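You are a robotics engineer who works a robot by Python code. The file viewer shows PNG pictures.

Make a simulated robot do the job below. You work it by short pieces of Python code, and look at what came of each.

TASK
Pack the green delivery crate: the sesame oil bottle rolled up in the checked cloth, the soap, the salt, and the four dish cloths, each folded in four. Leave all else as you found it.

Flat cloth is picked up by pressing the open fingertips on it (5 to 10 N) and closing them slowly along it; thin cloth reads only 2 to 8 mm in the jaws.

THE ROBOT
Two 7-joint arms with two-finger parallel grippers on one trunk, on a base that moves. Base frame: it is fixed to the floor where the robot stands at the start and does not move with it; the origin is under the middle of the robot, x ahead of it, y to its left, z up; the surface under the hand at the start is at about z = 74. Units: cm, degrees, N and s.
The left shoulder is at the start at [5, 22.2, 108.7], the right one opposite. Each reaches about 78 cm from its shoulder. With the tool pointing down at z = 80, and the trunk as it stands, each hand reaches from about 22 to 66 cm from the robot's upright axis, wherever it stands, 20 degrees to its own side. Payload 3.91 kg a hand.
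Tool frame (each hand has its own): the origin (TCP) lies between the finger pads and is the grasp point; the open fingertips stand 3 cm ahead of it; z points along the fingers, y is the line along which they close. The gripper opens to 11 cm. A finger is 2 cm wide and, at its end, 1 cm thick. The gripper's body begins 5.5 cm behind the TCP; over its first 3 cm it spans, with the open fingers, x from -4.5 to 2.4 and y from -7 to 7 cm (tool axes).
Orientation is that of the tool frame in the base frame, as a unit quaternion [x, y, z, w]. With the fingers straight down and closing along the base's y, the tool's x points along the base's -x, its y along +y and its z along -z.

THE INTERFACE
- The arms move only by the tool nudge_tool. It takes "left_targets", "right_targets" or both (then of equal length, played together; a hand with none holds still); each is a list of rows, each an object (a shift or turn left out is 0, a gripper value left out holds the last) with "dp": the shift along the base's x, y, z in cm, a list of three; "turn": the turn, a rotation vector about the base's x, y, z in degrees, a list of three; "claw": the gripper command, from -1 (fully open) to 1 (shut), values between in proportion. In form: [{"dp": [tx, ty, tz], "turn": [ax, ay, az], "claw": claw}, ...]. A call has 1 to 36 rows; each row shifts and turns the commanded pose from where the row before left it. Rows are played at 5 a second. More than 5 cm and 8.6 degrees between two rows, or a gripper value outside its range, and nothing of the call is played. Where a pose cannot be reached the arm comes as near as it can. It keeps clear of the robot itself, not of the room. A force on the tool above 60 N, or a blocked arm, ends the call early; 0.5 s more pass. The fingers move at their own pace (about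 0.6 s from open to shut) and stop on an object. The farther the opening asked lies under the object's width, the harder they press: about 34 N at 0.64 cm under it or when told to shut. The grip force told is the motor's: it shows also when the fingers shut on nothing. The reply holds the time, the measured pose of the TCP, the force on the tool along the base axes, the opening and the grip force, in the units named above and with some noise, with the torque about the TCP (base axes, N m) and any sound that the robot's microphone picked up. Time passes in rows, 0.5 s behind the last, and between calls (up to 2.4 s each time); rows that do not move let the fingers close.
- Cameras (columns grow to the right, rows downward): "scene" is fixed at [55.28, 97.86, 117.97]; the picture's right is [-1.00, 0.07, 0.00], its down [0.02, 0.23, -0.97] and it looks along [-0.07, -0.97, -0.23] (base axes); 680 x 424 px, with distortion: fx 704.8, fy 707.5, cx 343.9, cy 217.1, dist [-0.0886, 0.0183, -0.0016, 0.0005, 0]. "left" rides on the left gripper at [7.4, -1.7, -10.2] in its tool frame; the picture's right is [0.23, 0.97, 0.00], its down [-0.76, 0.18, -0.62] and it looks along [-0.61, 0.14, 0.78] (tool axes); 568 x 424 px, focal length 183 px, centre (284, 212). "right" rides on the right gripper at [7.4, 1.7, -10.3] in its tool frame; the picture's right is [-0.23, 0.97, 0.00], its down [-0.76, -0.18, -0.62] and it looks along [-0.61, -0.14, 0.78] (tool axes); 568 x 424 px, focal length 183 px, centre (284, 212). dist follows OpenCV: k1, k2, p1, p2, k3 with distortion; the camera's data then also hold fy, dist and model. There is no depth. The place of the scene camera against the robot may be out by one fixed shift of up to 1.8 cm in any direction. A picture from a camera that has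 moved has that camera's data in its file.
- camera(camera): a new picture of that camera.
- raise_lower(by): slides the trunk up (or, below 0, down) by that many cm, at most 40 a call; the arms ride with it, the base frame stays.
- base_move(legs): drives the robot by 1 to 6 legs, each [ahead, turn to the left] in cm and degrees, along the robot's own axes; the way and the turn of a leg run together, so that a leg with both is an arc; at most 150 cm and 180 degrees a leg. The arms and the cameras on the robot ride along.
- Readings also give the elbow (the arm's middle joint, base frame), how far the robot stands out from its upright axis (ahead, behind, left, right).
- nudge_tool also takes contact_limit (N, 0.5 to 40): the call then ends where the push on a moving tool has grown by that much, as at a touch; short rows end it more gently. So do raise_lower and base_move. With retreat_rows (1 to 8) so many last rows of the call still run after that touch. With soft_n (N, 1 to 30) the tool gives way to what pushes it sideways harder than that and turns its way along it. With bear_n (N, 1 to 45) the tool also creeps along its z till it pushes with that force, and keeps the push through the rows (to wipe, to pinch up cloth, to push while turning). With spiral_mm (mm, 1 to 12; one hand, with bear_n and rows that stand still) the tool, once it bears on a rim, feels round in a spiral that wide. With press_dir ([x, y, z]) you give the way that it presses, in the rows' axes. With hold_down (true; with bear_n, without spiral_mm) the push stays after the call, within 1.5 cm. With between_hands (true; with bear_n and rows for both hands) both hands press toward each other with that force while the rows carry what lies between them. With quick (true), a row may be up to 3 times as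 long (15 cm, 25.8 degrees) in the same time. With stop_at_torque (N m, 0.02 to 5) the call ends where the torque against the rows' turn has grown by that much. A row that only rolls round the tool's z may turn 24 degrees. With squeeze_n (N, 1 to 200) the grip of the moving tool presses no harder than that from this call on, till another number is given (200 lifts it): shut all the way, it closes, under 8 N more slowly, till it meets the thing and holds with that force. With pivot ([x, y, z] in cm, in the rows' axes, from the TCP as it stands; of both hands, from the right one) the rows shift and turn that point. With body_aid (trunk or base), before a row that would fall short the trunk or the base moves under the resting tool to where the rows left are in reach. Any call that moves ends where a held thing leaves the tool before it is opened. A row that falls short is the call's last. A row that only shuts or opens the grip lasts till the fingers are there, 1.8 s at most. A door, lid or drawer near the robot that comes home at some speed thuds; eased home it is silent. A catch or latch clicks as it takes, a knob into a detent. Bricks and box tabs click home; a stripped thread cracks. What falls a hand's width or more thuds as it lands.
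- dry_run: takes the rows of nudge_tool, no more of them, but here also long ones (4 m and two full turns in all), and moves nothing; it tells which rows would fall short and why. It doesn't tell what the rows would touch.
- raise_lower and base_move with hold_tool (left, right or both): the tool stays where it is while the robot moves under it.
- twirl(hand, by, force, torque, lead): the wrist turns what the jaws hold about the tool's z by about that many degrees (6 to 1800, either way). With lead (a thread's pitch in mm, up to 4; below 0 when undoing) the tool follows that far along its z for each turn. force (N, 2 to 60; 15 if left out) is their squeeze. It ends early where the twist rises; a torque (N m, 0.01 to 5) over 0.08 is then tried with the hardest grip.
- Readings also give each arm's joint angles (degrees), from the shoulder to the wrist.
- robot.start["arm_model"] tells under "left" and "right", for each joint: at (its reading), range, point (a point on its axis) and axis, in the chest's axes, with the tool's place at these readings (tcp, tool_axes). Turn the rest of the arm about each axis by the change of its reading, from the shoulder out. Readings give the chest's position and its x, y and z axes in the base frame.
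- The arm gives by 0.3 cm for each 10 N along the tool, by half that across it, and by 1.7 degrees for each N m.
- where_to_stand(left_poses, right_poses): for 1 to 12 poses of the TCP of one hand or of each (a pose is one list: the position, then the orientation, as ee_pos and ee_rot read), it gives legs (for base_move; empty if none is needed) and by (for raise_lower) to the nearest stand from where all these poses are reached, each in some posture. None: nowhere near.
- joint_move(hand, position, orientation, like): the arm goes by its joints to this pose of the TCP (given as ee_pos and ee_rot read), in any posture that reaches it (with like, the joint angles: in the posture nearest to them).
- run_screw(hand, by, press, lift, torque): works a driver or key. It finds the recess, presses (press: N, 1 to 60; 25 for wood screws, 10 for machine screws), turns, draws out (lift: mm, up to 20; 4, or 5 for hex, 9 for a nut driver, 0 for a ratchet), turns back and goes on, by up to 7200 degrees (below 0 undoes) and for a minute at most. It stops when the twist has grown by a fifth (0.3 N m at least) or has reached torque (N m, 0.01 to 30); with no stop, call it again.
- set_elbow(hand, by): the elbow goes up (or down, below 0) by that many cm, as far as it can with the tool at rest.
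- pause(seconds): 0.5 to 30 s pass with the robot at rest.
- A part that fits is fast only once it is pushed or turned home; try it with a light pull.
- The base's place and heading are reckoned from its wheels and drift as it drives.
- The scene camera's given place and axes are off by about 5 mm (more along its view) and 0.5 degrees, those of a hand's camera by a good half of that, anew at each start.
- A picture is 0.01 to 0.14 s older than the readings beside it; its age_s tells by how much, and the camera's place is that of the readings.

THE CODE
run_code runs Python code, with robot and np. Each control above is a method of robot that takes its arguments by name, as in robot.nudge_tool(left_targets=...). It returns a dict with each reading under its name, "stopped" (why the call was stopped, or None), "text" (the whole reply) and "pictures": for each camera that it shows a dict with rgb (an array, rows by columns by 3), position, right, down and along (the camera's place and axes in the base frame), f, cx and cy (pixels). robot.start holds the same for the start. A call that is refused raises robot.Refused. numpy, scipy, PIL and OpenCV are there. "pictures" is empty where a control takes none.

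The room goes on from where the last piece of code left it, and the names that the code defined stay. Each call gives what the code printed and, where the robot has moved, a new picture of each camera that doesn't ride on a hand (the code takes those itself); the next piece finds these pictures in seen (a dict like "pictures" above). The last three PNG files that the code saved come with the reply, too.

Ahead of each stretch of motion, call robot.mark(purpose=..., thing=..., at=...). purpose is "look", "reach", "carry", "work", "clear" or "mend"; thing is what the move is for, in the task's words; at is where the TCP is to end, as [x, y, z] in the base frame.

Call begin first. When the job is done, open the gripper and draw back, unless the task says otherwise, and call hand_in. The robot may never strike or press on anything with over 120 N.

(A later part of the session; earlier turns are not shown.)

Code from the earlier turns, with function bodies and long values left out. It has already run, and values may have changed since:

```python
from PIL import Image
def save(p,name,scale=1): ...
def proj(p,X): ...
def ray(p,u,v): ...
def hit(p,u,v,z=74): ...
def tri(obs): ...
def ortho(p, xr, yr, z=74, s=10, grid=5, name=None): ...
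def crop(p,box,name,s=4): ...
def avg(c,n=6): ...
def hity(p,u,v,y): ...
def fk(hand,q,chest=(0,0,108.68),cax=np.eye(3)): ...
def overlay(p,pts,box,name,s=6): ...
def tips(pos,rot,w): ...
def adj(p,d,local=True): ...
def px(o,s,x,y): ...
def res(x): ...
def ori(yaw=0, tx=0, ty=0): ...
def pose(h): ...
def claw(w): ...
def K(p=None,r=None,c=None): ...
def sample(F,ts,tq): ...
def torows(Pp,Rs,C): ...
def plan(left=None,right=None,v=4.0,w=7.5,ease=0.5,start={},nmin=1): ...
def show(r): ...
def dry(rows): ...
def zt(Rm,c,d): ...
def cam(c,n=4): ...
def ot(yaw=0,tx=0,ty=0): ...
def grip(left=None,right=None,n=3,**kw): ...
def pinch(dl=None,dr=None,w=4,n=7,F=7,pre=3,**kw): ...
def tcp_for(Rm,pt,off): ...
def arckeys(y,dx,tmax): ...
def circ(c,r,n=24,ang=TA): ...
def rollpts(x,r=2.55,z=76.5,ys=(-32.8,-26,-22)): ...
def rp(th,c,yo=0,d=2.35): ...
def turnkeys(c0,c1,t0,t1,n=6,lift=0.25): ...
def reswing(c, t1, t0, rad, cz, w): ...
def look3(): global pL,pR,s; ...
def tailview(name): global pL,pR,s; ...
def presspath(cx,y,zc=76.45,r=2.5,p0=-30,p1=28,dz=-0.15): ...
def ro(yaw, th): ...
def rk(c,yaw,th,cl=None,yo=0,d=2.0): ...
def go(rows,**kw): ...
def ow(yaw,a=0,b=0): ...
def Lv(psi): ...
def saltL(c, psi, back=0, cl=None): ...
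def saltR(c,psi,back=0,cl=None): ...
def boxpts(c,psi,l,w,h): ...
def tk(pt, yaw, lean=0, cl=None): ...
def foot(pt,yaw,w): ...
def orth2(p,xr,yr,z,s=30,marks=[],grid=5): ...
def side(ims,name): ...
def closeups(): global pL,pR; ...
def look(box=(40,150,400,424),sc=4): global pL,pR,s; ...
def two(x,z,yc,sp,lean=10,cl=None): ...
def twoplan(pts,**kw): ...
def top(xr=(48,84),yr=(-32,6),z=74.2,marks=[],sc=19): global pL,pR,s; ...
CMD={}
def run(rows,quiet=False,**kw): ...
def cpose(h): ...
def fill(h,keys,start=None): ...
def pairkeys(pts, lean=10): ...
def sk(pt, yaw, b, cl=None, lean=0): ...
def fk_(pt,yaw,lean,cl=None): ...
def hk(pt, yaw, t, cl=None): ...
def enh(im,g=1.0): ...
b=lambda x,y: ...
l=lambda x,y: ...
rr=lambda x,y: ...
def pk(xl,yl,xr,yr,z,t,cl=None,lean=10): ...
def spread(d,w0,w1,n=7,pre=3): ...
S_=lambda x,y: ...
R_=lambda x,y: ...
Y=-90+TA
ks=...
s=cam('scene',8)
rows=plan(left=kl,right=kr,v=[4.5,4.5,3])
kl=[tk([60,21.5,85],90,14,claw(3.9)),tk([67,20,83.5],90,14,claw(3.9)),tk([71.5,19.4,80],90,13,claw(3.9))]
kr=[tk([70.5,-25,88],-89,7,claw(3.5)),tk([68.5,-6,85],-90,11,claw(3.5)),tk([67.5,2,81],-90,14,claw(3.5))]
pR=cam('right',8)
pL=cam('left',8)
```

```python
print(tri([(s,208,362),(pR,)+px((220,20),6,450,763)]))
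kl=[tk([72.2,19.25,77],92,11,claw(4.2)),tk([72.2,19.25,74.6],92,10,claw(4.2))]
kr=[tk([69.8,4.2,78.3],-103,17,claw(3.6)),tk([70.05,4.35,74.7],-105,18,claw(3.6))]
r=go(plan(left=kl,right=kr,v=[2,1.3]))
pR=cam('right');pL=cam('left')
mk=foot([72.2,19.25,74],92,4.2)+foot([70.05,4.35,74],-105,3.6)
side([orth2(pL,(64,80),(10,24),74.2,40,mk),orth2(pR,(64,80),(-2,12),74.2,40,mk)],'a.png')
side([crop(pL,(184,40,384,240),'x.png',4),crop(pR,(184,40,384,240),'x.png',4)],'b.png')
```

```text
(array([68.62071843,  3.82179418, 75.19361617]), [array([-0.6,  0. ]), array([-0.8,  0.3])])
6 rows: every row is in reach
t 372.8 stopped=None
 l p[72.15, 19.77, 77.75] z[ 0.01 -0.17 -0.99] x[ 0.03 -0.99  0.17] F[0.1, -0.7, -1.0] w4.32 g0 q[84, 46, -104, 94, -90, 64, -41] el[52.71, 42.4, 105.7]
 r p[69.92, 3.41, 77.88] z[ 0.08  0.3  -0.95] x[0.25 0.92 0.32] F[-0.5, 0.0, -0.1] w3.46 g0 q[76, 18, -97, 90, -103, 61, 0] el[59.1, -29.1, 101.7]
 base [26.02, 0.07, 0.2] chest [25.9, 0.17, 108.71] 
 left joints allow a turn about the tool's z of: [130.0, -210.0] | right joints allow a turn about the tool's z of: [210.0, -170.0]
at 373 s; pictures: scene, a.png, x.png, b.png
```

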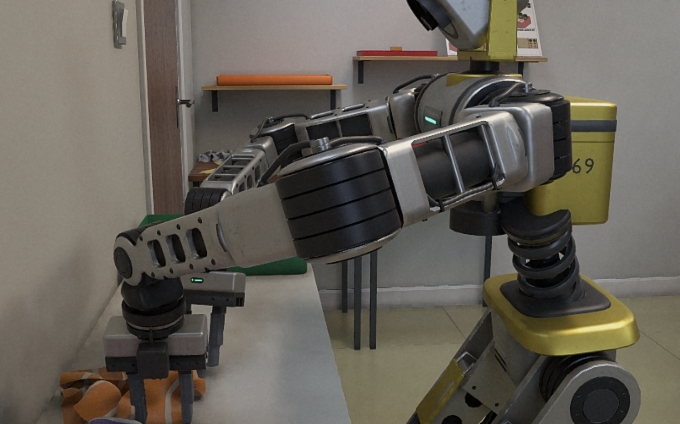

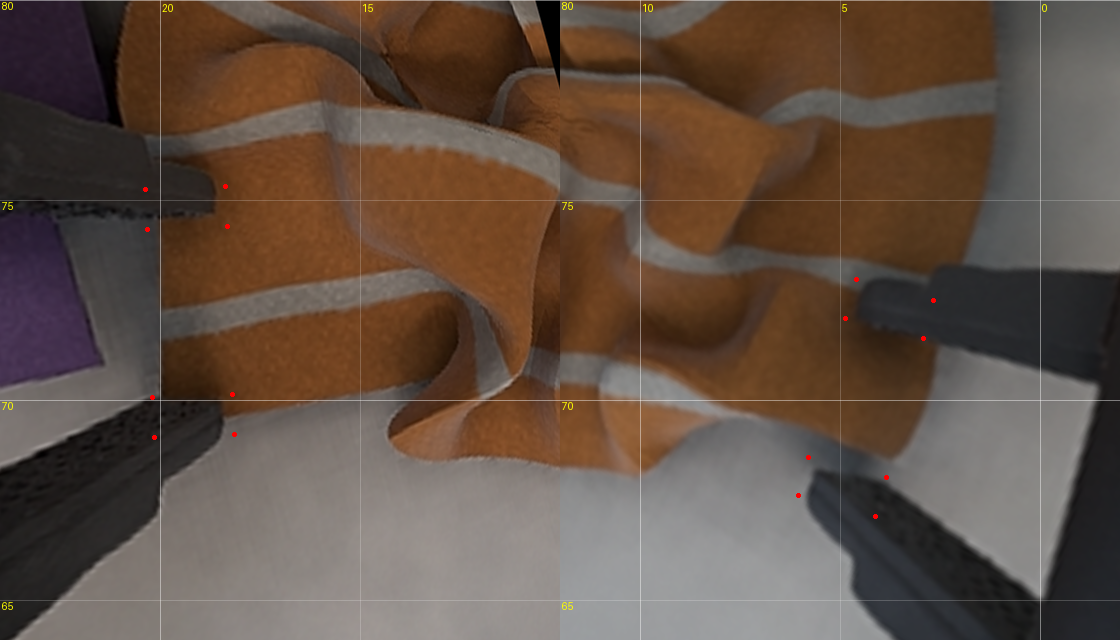

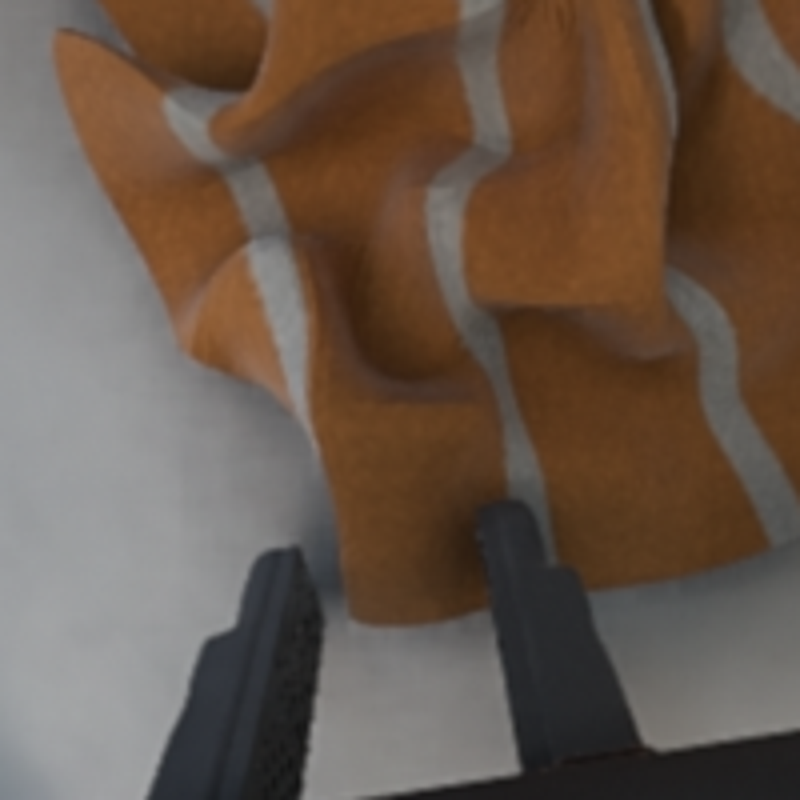

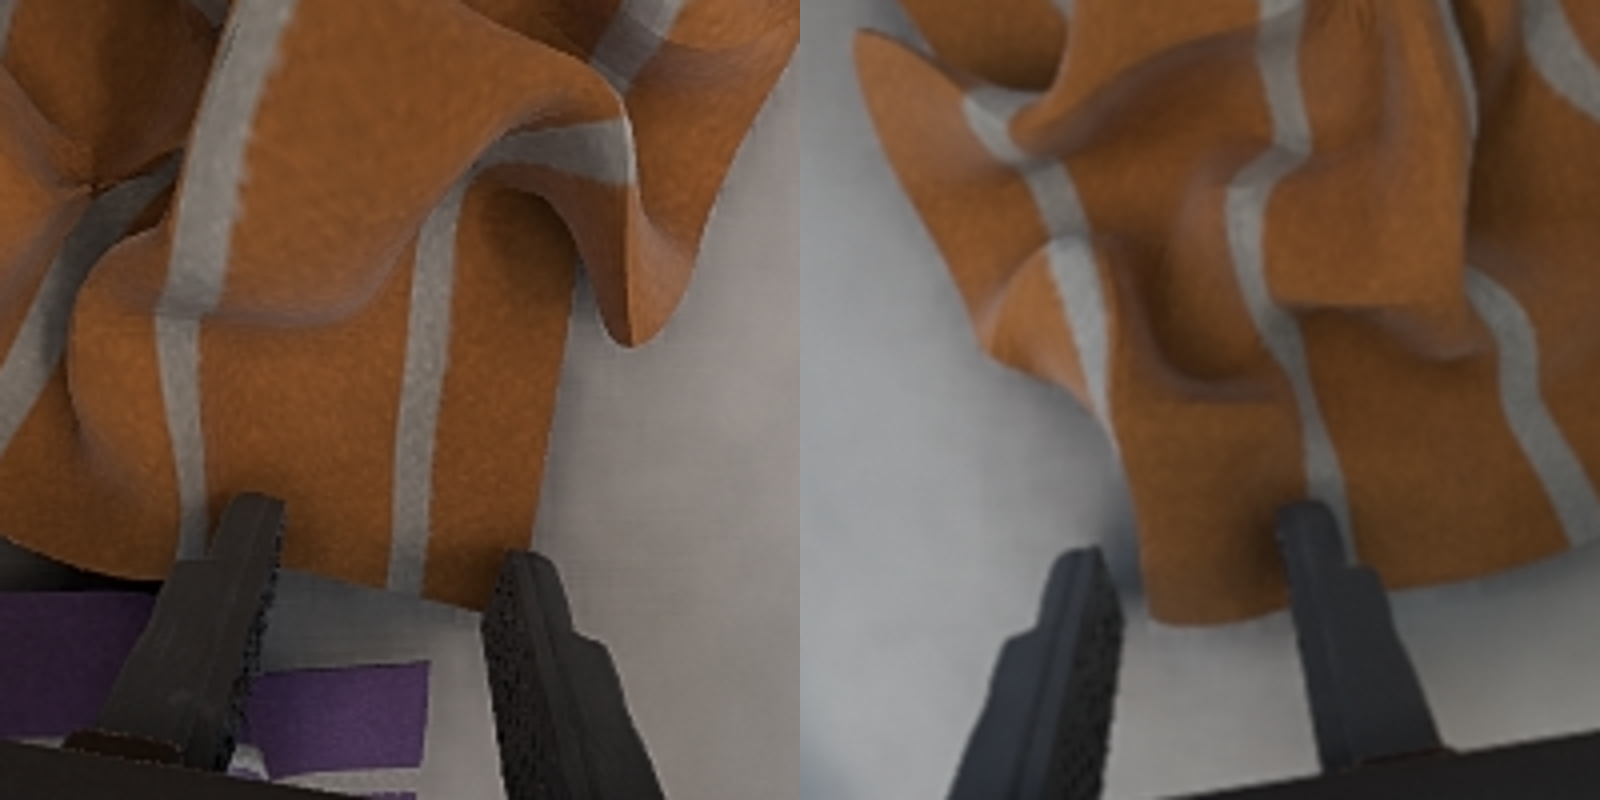

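```python
robot.mark(purpose='work',thing='orange dish cloth',at=[72,12,77.3])
def prow_(w,d,n=9,pre=3,d0=[0,0,0]):
    return [{'dp':list(d0),'claw':claw(w)}]+[{'claw':claw(w)}]*(pre-1)+[{'dp':(np.array(d,float)/n).tolist(),'claw':float(c)} for c in np.linspace(claw(w),1,n+1)[1:]]+[{'claw':1}]
r=run({'left':prow_(4.2,[0.8,0,0],d0=[0.2,-0.15,0]),'right':prow_(3.6,1.3*Lv(-15))},bear_n=9)
pR=cam('right');pL=cam('left')
side([crop(pL,(184,40,384,240),'x.png',4),crop(pR,(184,40,384,240),'x.png',4)],'b.png')
```

```text
t 375.6 stopped=None
 l p[73.12, 19.4, 77.27] z[ 0.01 -0.17 -0.99] x[ 0.04 -0.99  0.17] F[-2.5, -1.1, 10.8] w0.29 g9 q[83, 43, -104, 90, -89, 64, -42] el[53.39, 41.6, 105.3]
 r p[71.17, 3.52, 77.34] z[ 0.08  0.31 -0.95] x[0.25 0.92 0.32] F[-3.8, -0.7, 9.0] w0.29 g34 q[76, 17, -96, 86, -102, 60, -3] el[59.2, -28.5, 101.3]
 base [26.02, 0.07, 0.2] chest [25.75, 0.15, 108.72] 
 left joints allow a turn about the tool's z of: [130.0, -210.0] | right joints allow a turn about the tool's z of: [180.0, -170.0]
at 376 s; pictures: scene, x.png, b.png
```

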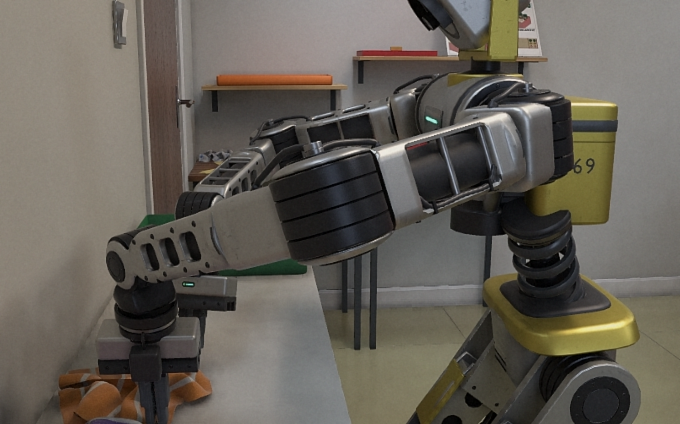

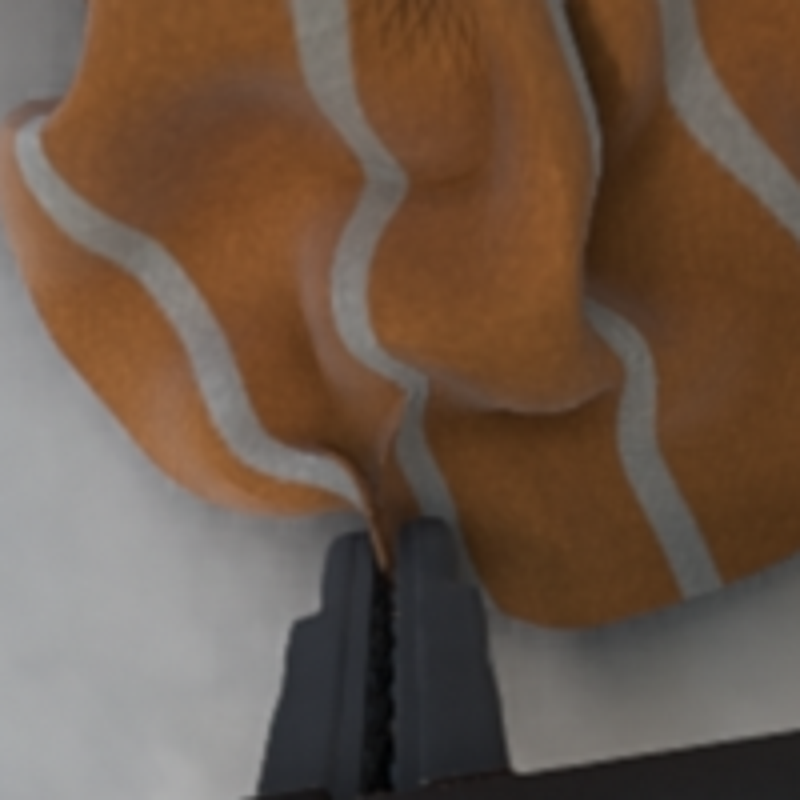

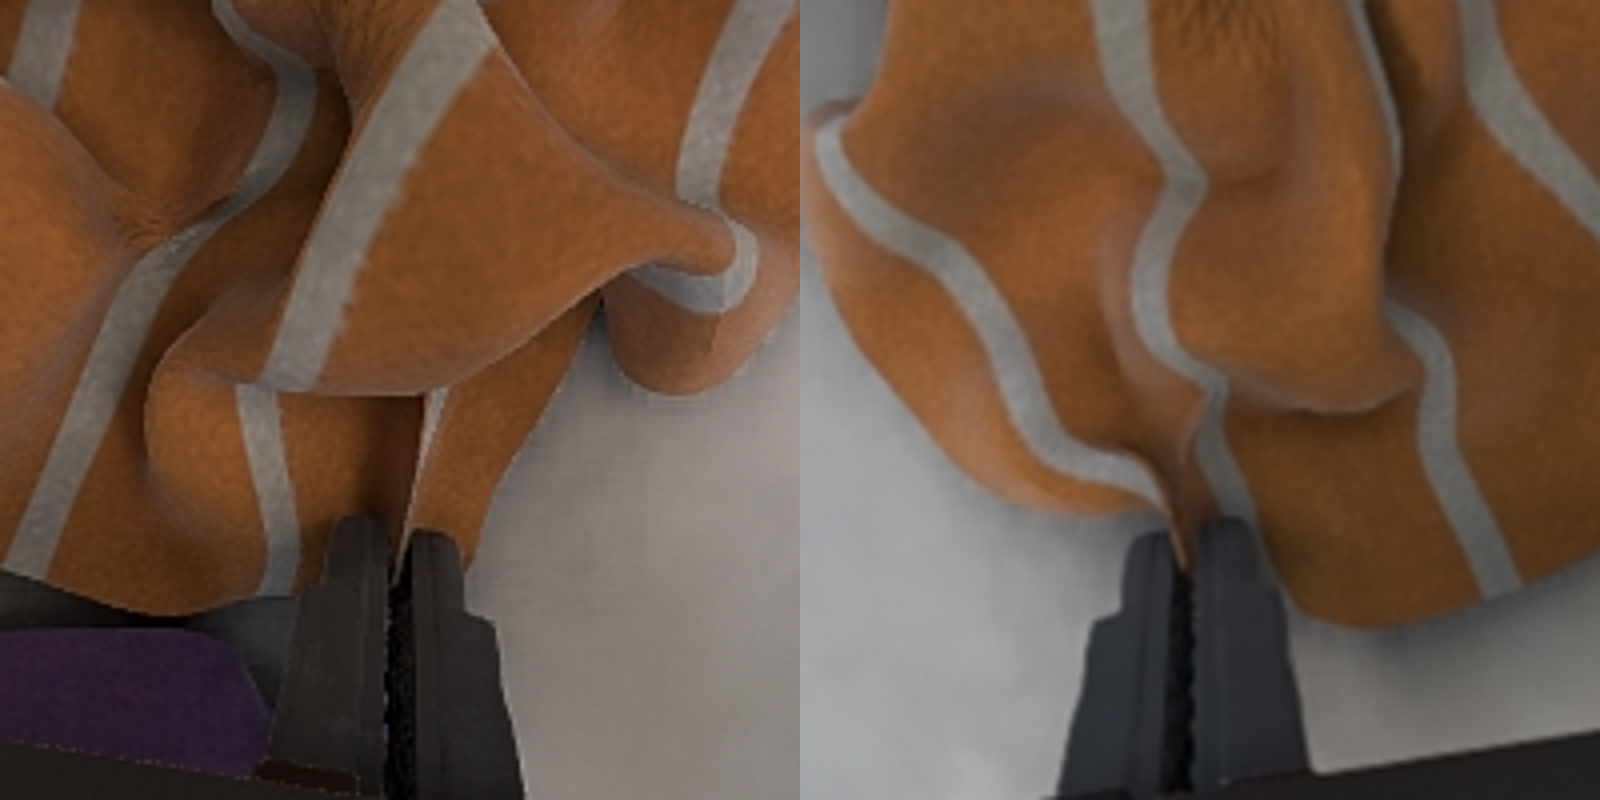

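```python
for h in('left','right'):
    p,o=pose(h); CMD[h]=(p-[0,0,0.25],o)
robot.mark(purpose='carry',thing='orange dish cloth',at=[57.3,-13,101])
kl=[tk([73,19,77.5],92,10,1)];kr=[tk([71.5,3.3,77.5],-101,16,1)]
for q in [(72.5,85,9.5,18.5),(71,94,6,20.6),(66,99.5,-2,21.3),(60,99.8,-10,21.6),(57.3,98.3,-13,21.7)]:
    a,b_=two(*q); kl.append(a);kr.append(b_)
r=go(plan(left=kl,right=kr,v=[1.8,3,3.3,3.3,3.3,2.3]))
look(box=(180,60,480,380),sc=3)
```

```text
18 rows: every row is in reach
t 379.6 stopped=None
 l p[56.81, -1.69, 101.13] z[ 0.   -0.17 -0.98] x[ 0.04 -0.98  0.17] F[0.2, -2.3, -0.9] w0.29 g9 q[112, 19, -89, 114, -68, 79, 7] el[57.3, 30.5, 119.7]
 r p[57.75, -24.38, 101.15] z[-0.    0.17 -0.99] x[-0.04  0.98  0.17] F[-0.2, 0.5, -0.9] w0.29 g34 q[101, 73, -78, 127, -67, 98, -33] el[41.51, -49.8, 111.3]
 base [26.02, 0.07, 0.2] chest [25.9, 0.17, 108.75] 
 left joints allow a turn about the tool's z of: [180.0, -230.0] | right joints allow a turn about the tool's z of: [210.0, -140.0]
at 383 s; pictures: scene, a.png, b.png, c.png
```

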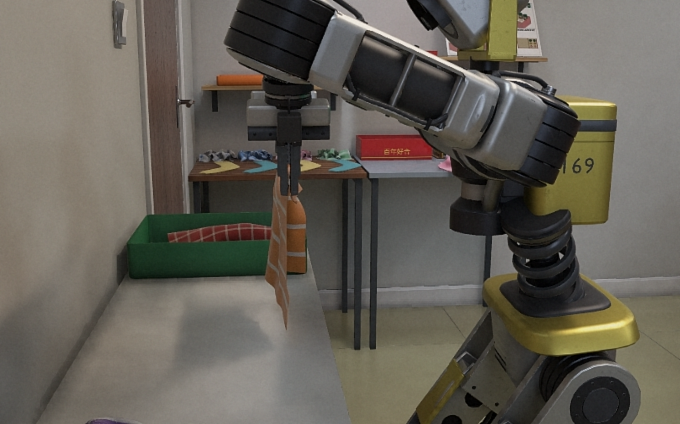

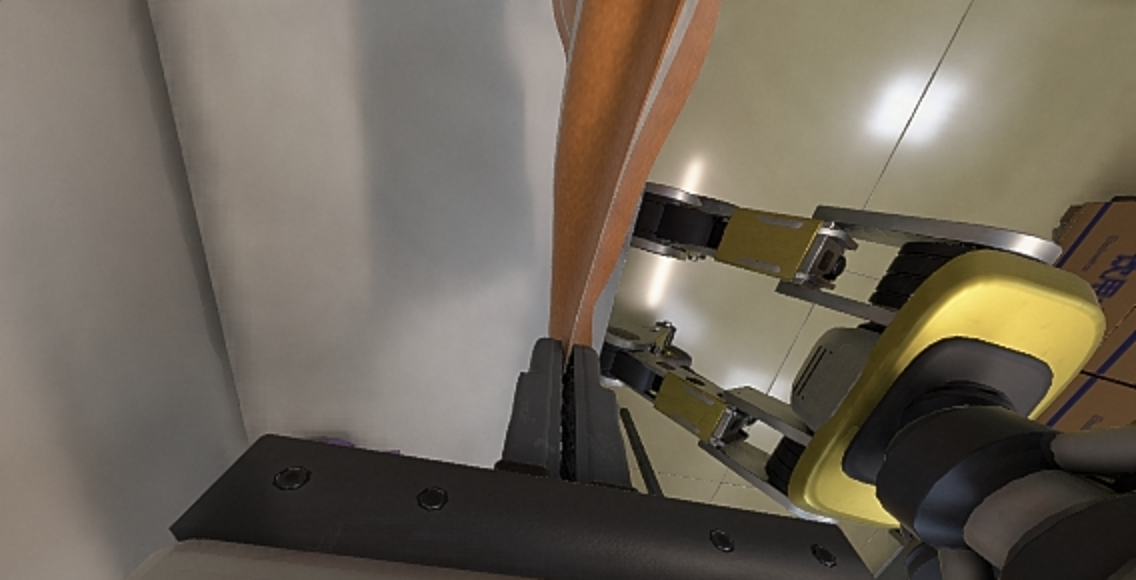

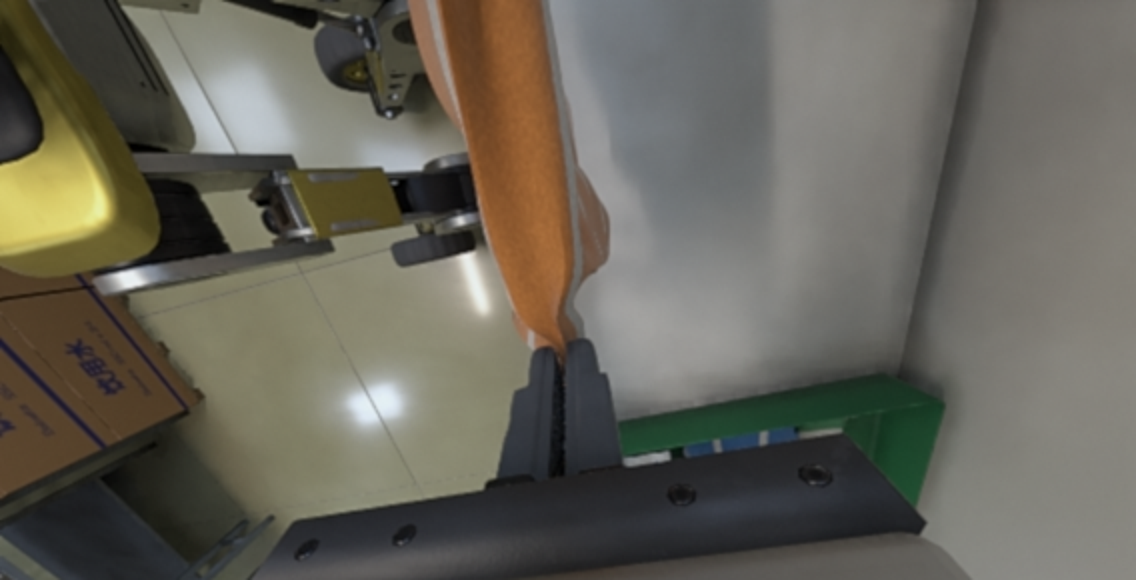

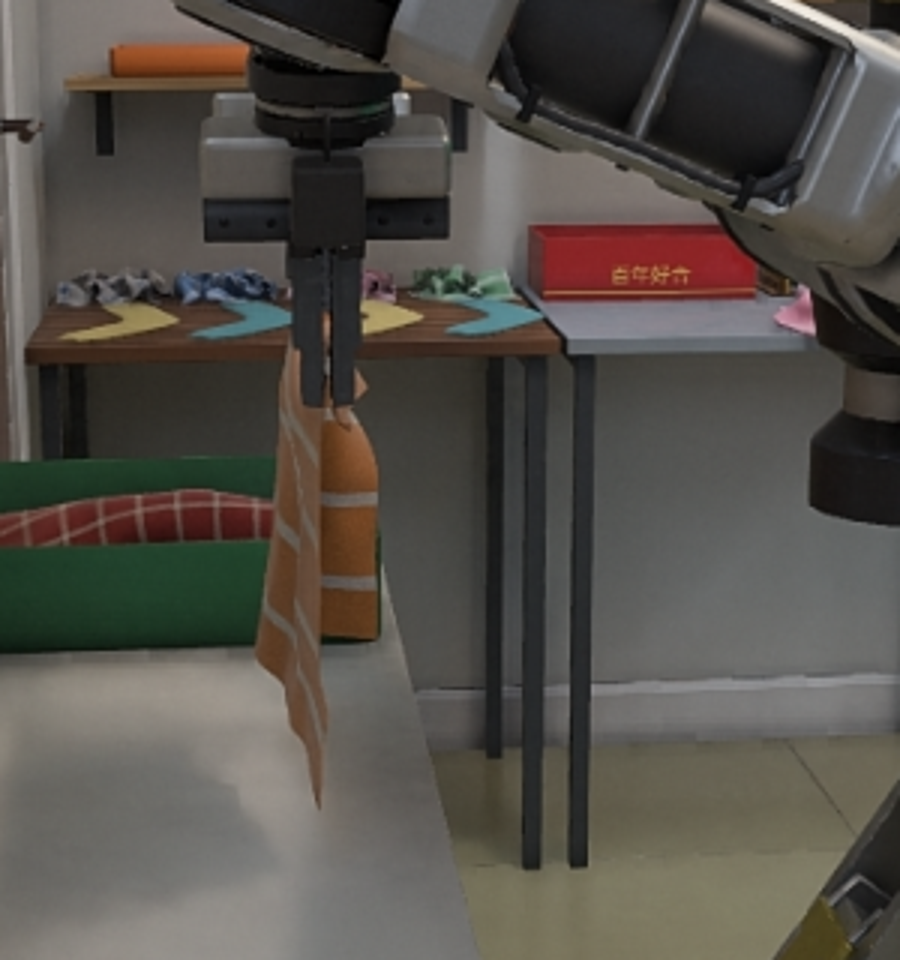

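```python
print(np.round(hity(s,286,330,-1),1),np.round(hity(s,306,273,-22),1))
robot.mark(purpose='work',thing='orange dish cloth',at=[80,-12,80.3])
rows=twoplan([(57.8,95.2,-13,21.9),(59.9,92.8,-12.9,22.1),(64,89.4,-12.75,22.2),(69.3,85.3,-12.55,22.2),(74,81.8,-12.35,22.2),(77.5,79.1,-12.2,22.2),(80,77.2,-12.1,22.2)],v=2.2)
r=go(rows)
top(xr=(52,86),yr=(-32,6))
```

```text
[57.5 -1.  77.8] [ 54.2 -22.   80. ]
16 rows: every row is in reach
t 386.3 stopped=None
 l p[79.48, -0.56, 80.33] z[ 0.01 -0.18 -0.98] x[ 0.04 -0.98  0.18] F[0.6, -4.9, 0.3] w0.29 g9 q[85, 6, -102, 57, -81, 68, -38] el[60.4, 23.5, 105.7]
 r p[80.46, -23.65, 80.33] z[-0.01  0.17 -0.98] x[-0.04  0.98  0.17] F[0.6, 2.4, 1.2] w0.29 g34 q[78, 39, -89, 68, -87, 76, -65] el[54.9, -39.2, 103.9]
 base [26.02, 0.07, 0.2] chest [25.89, 0.18, 108.77] 
 left joints allow a turn about the tool's z of: [130.0, -210.0] | right joints allow a turn about the tool's z of: [240.0, -100.0]
at 386 s; pictures: scene, a.png, c.png
```

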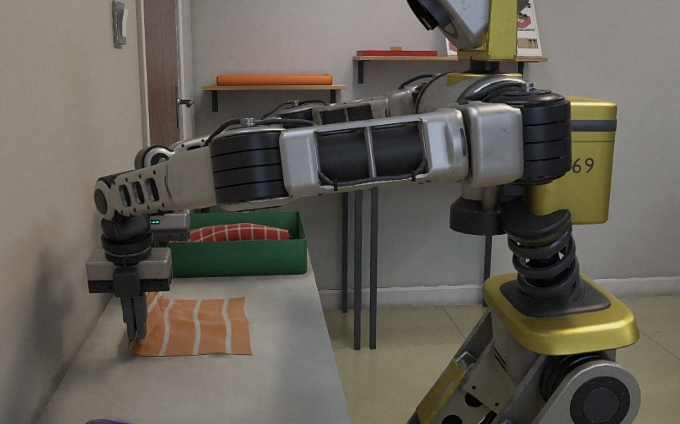

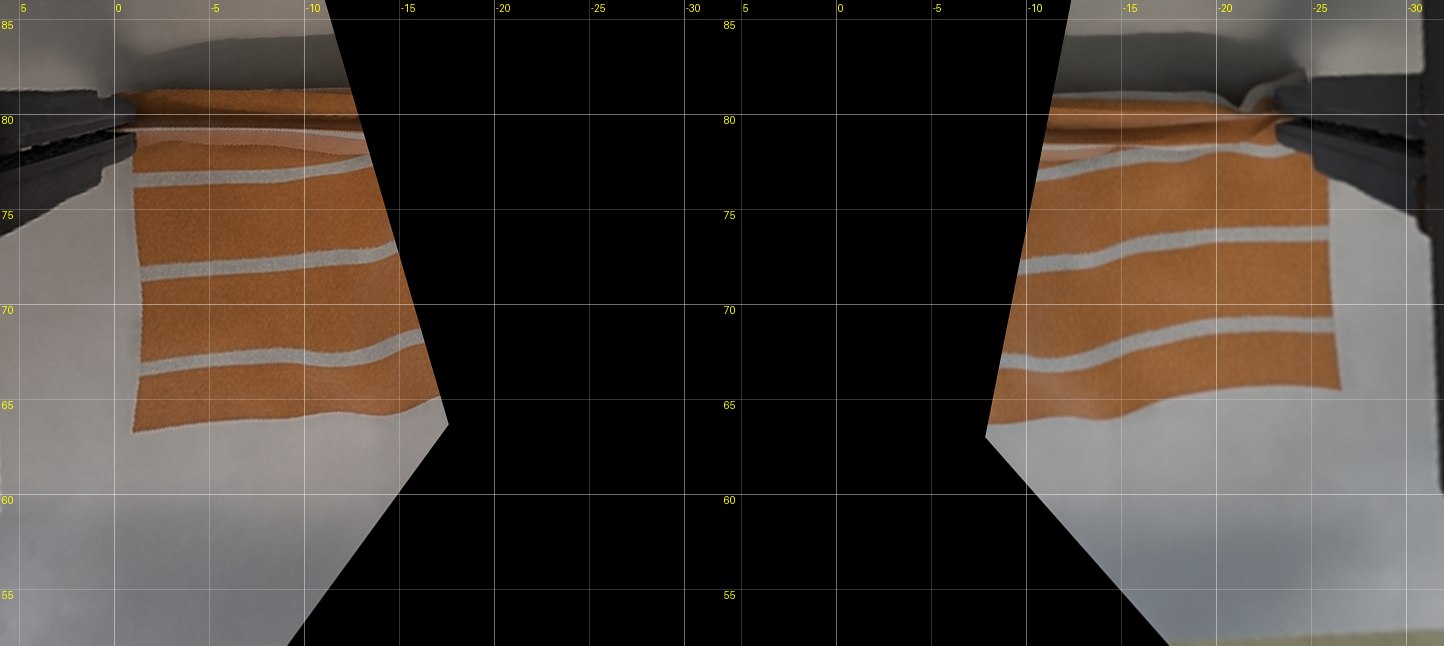

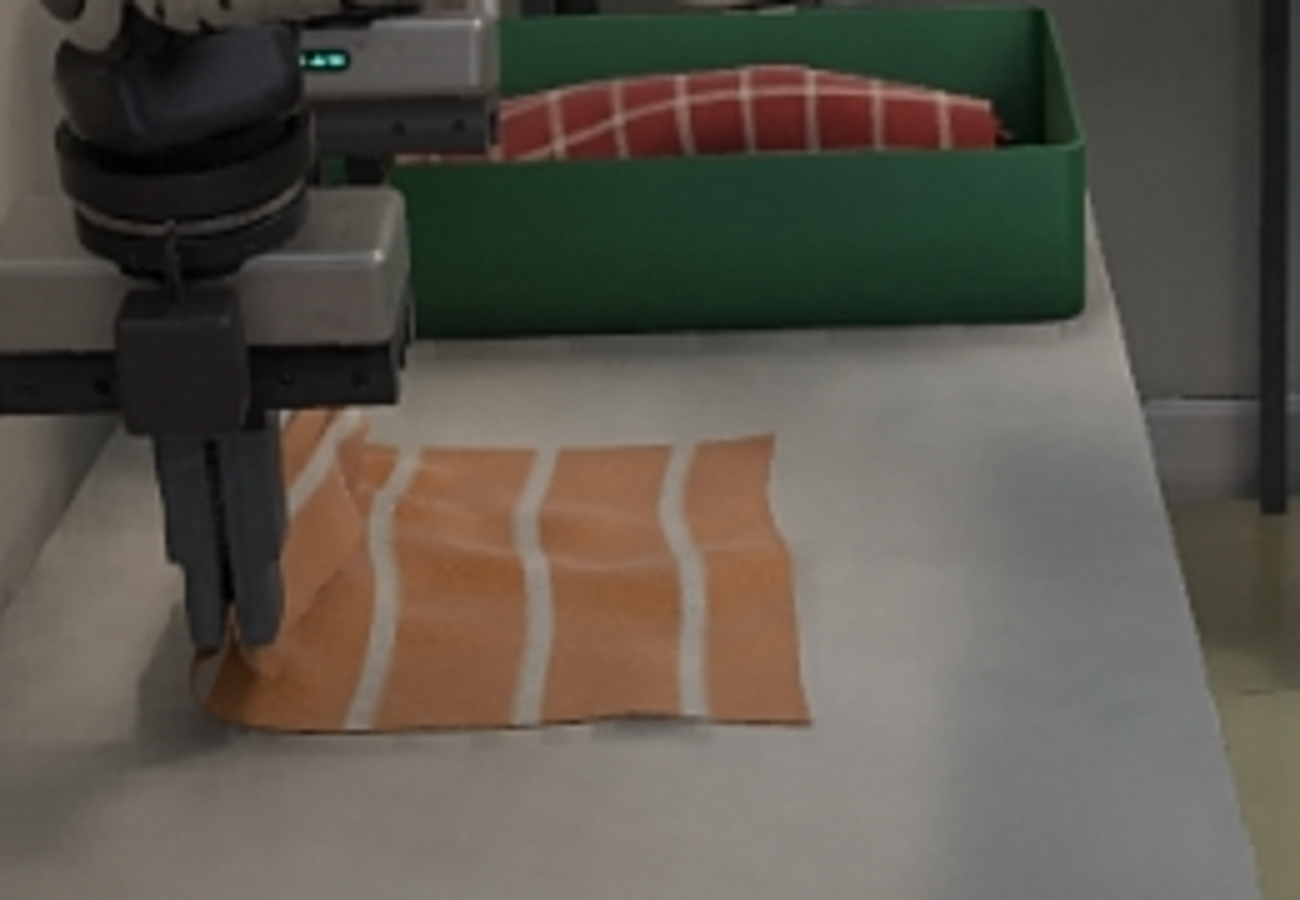

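```python
robot.mark(purpose='work',thing='orange dish cloth',at=[70.5,-13.5,80])
def pk2(L,Rr,t=0,cl=None,lean=8,a=3):
    return sk(L,90+a,t,cl,lean),sk(Rr,-90+a,-t,cl,lean)   # t>0: tips point toward -x
ks=[pk2([79,-1.4,79.2],[80.2,-23.2,78.6],0,1,10),pk2([75.5,-1.9,80.2],[77.8,-23.5,79.2],4,1,9),pk2([71.5,-2.3,79.2],[74.8,-23.8,78.6],9,1),pk2([68.3,-2.7,77.0],[72.3,-24.1,77.2],12,1)]
r=go(plan(left=[k[0] for k in ks],right=[k[1] for k in ks],v=1.9,w=6))
top(xr=(58,84),yr=(-31,5),sc=20)
```

```text
8 rows: every row is in reach
t 388.4 stopped=None
 l p[68.97, -2.26, 79.91] z[-0.19 -0.15 -0.97] x[ 0.06 -0.99  0.14] F[1.3, -3.0, -0.5] w0.29 g9 q[85, 10, -102, 77, -78, 73, -24] el[60.3, 25.6, 105.5]
 r p[73.02, -24.6, 80.14] z[-0.22  0.12 -0.97] x[-0.05  0.99  0.14] F[-0.5, 0.8, -0.3] w0.29 g34 q[79, 45, -93, 80, -82, 85, -60] el[53.0, -41.7, 104.5]
 base [26.02, 0.07, 0.2] chest [25.9, 0.18, 108.71] 
 left joints allow a turn about the tool's z of: [140.0, -220.0] | right joints allow a turn about the tool's z of: [230.0, -110.0]
at 388 s; pictures: scene, a.png, c.png
```

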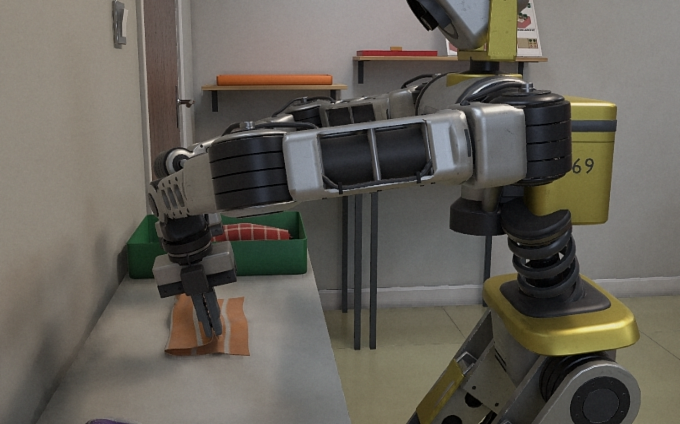

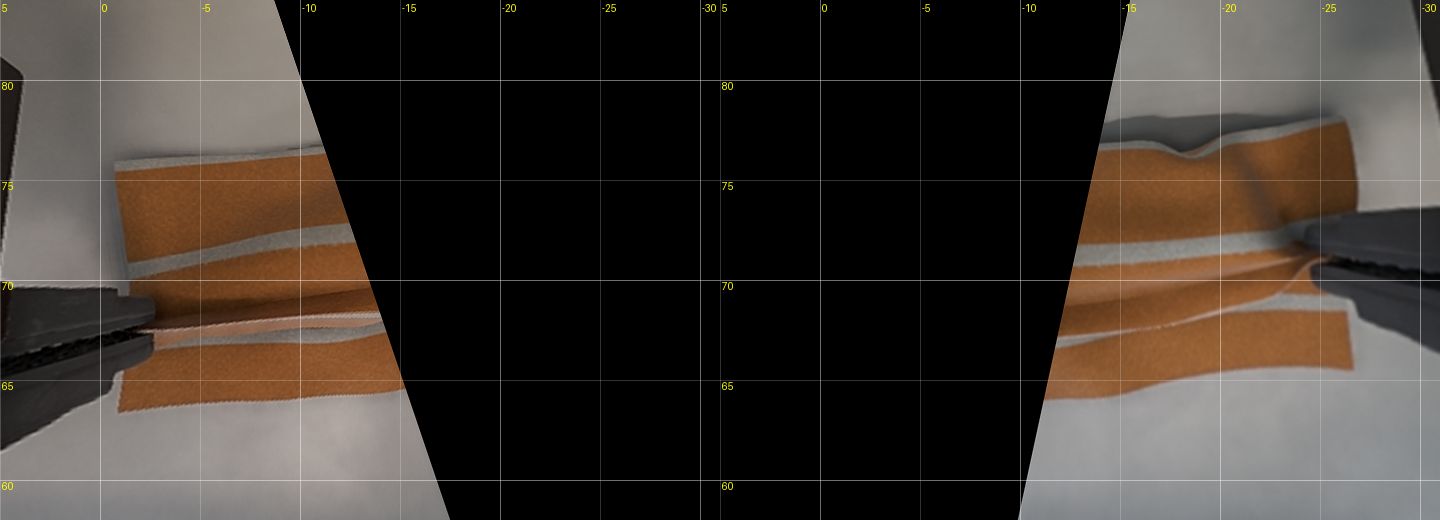

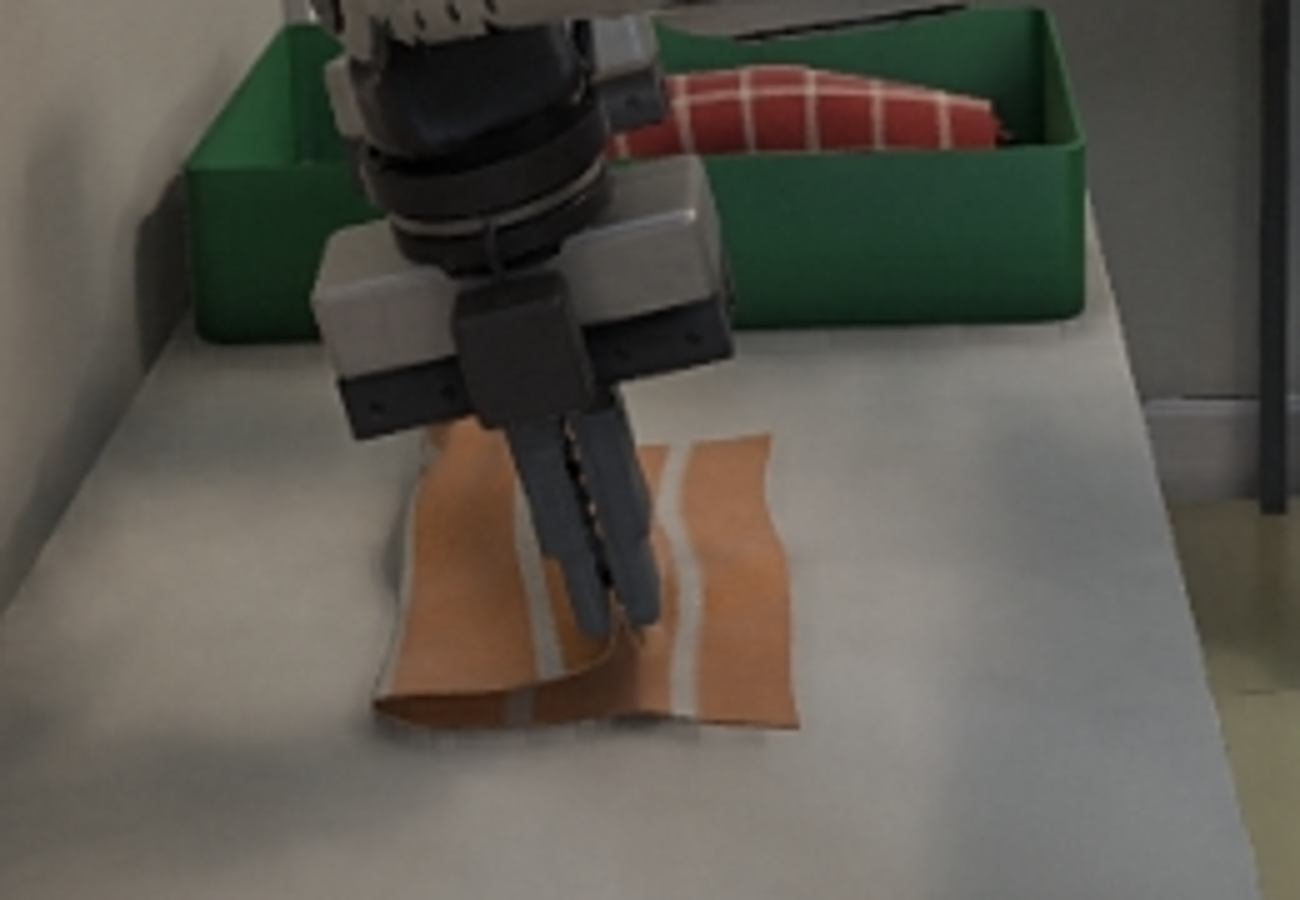

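```python
ks=[pk2([67.9,-2.7,76.2],[71.6,-24.1,76.5],13,1,6),pk2([68.2,-2.7,74.9],[72.2,-24.1,74.9],0,1,4)]
r=go(plan(left=[k[0] for k in ks],right=[k[1] for k in ks],v=0.9,w=5),quiet=True)
pR=cam('right');pL=cam('left')
side([crop(pL,(184,60,384,240),'x.png',4),crop(pR,(184,60,384,240),'x.png',4)],'b.png')
s=cam('scene');crop(s,(150,270,290,370),'c.png',8)
```

```text
5 rows: every row is in reach
at 390 s; pictures: scene, x.png, b.png, c.png
```

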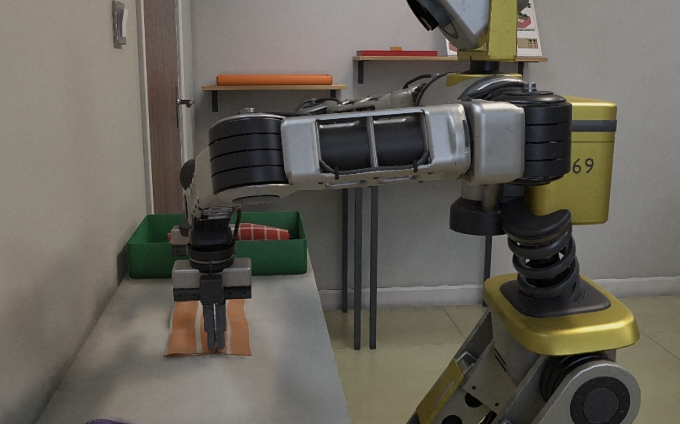

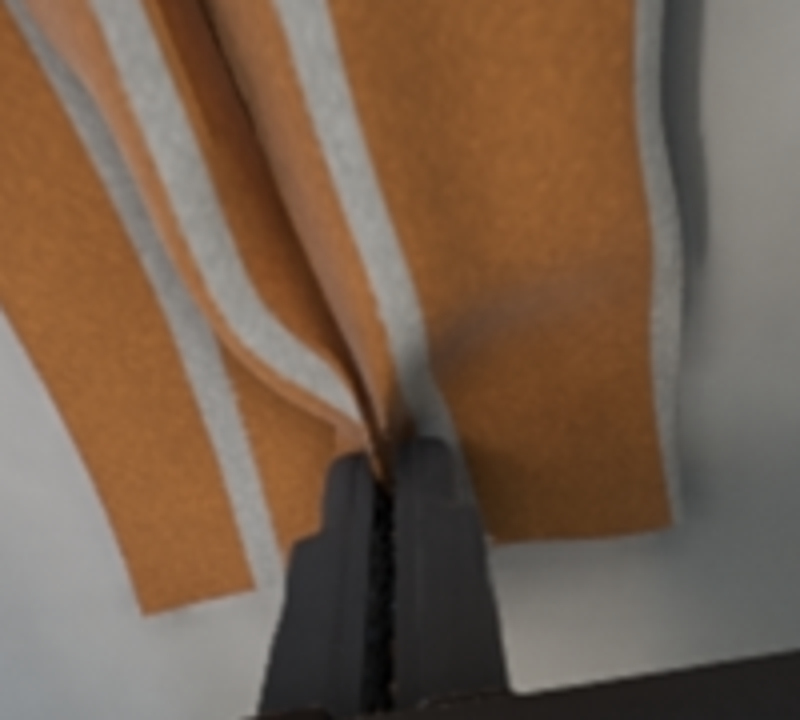

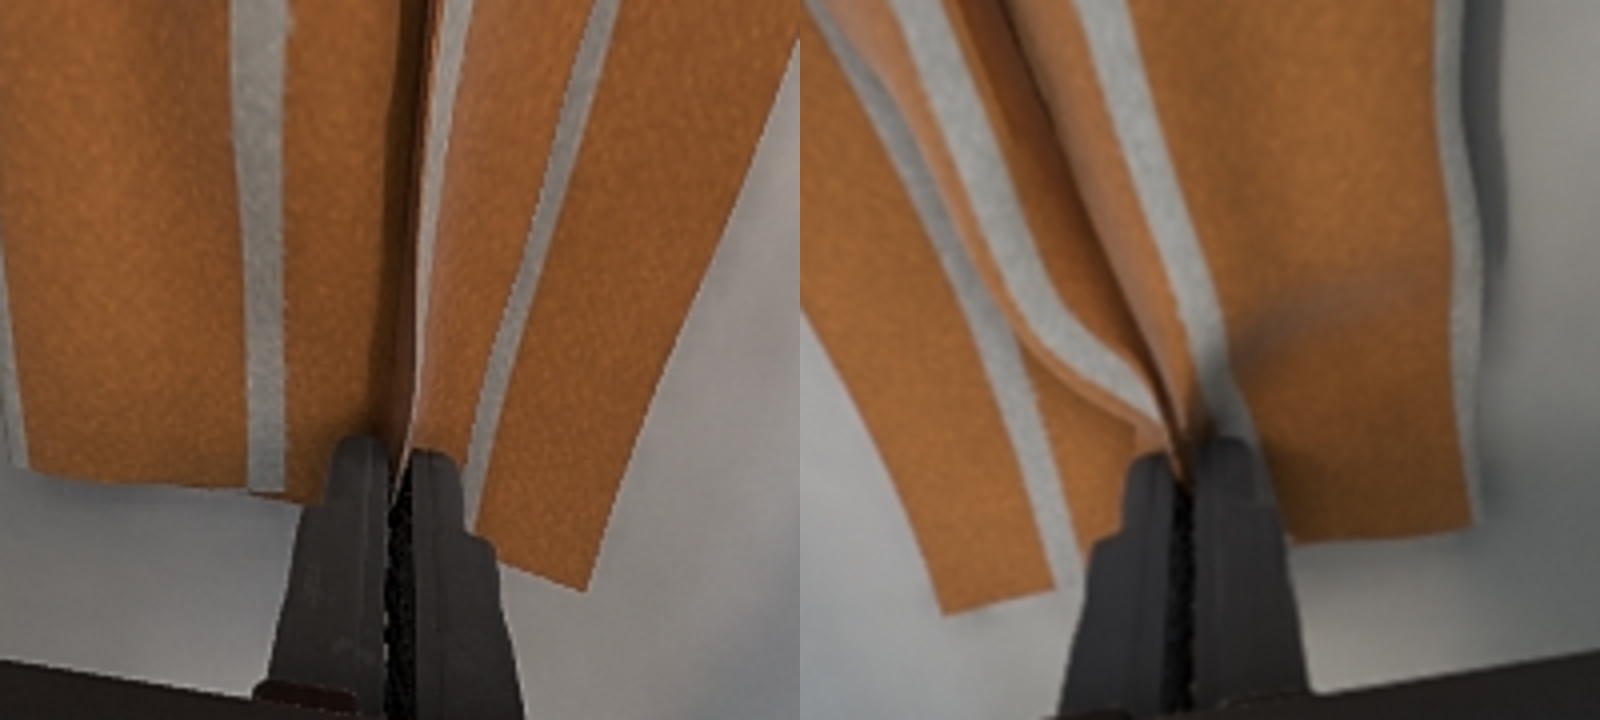

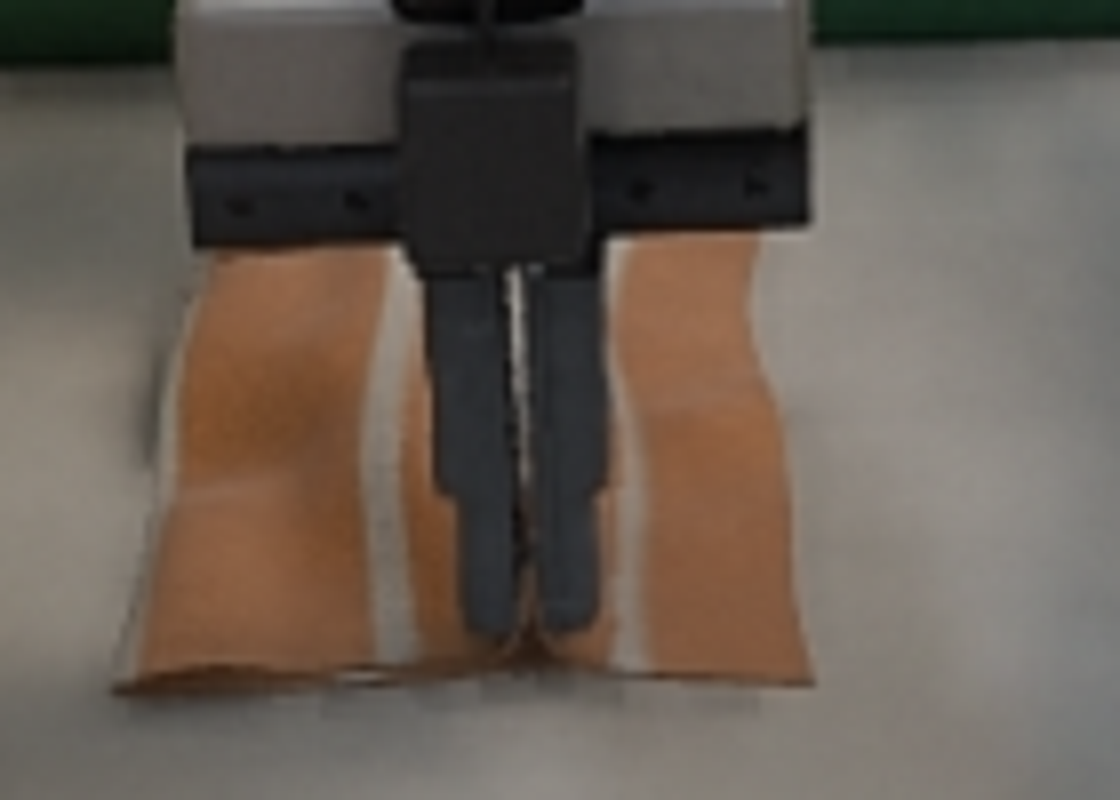

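```python
def unp(w1,d0=[0,0,0],n=9,pre=3,a=3):
    return [{'dp':list(d0),'claw':1}]+[{'claw':1}]*(pre-1)+[{'dp':(-w1/2/n*Lv(a)).tolist(),'claw':float(c)} for c in np.linspace(claw(0.3),claw(w1),n+1)[1:]]
r=run({'left':unp(4.5,[0,-0.6,0]),'right':unp(5.8,[0,-0.5,0])},bear_n=6)
top(xr=(58,82),yr=(-31,5),sc=20)
pa=Image.open('a.png').copy(); closeups(); Image.open('a.png').save('b.png'); pa.save('a.png')
crop(s,(150,270,290,370),'c.png',8)
```

```text
t 392.6 stopped=None
 l p[66.07, -3.12, 77.32] z[ 0.   -0.07 -1.  ] x[ 0.05 -1.    0.07] F[2.1, -1.2, 4.7] w4.50 g0 q[88, 7, -111, 89, -92, 65, -5] el[60.5, 24.5, 106.7]
 r p[69.51, -24.89, 77.26] z[ 0.01  0.07 -1.  ] x[-0.06  1.    0.07] F[-0.2, -0.1, 5.1] w5.83 g1 q[76, 55, -96, 100, -98, 72, -47] el[49.1, -45.2, 104.1]
 base [26.02, 0.07, 0.2] chest [25.86, 0.19, 108.74] 
 left joints allow a turn about the tool's z of: [160.0, -180.0] | right joints allow a turn about the tool's z of: [220.0, -120.0]
at 393 s; pictures: scene, b.png, a.png, c.png
```

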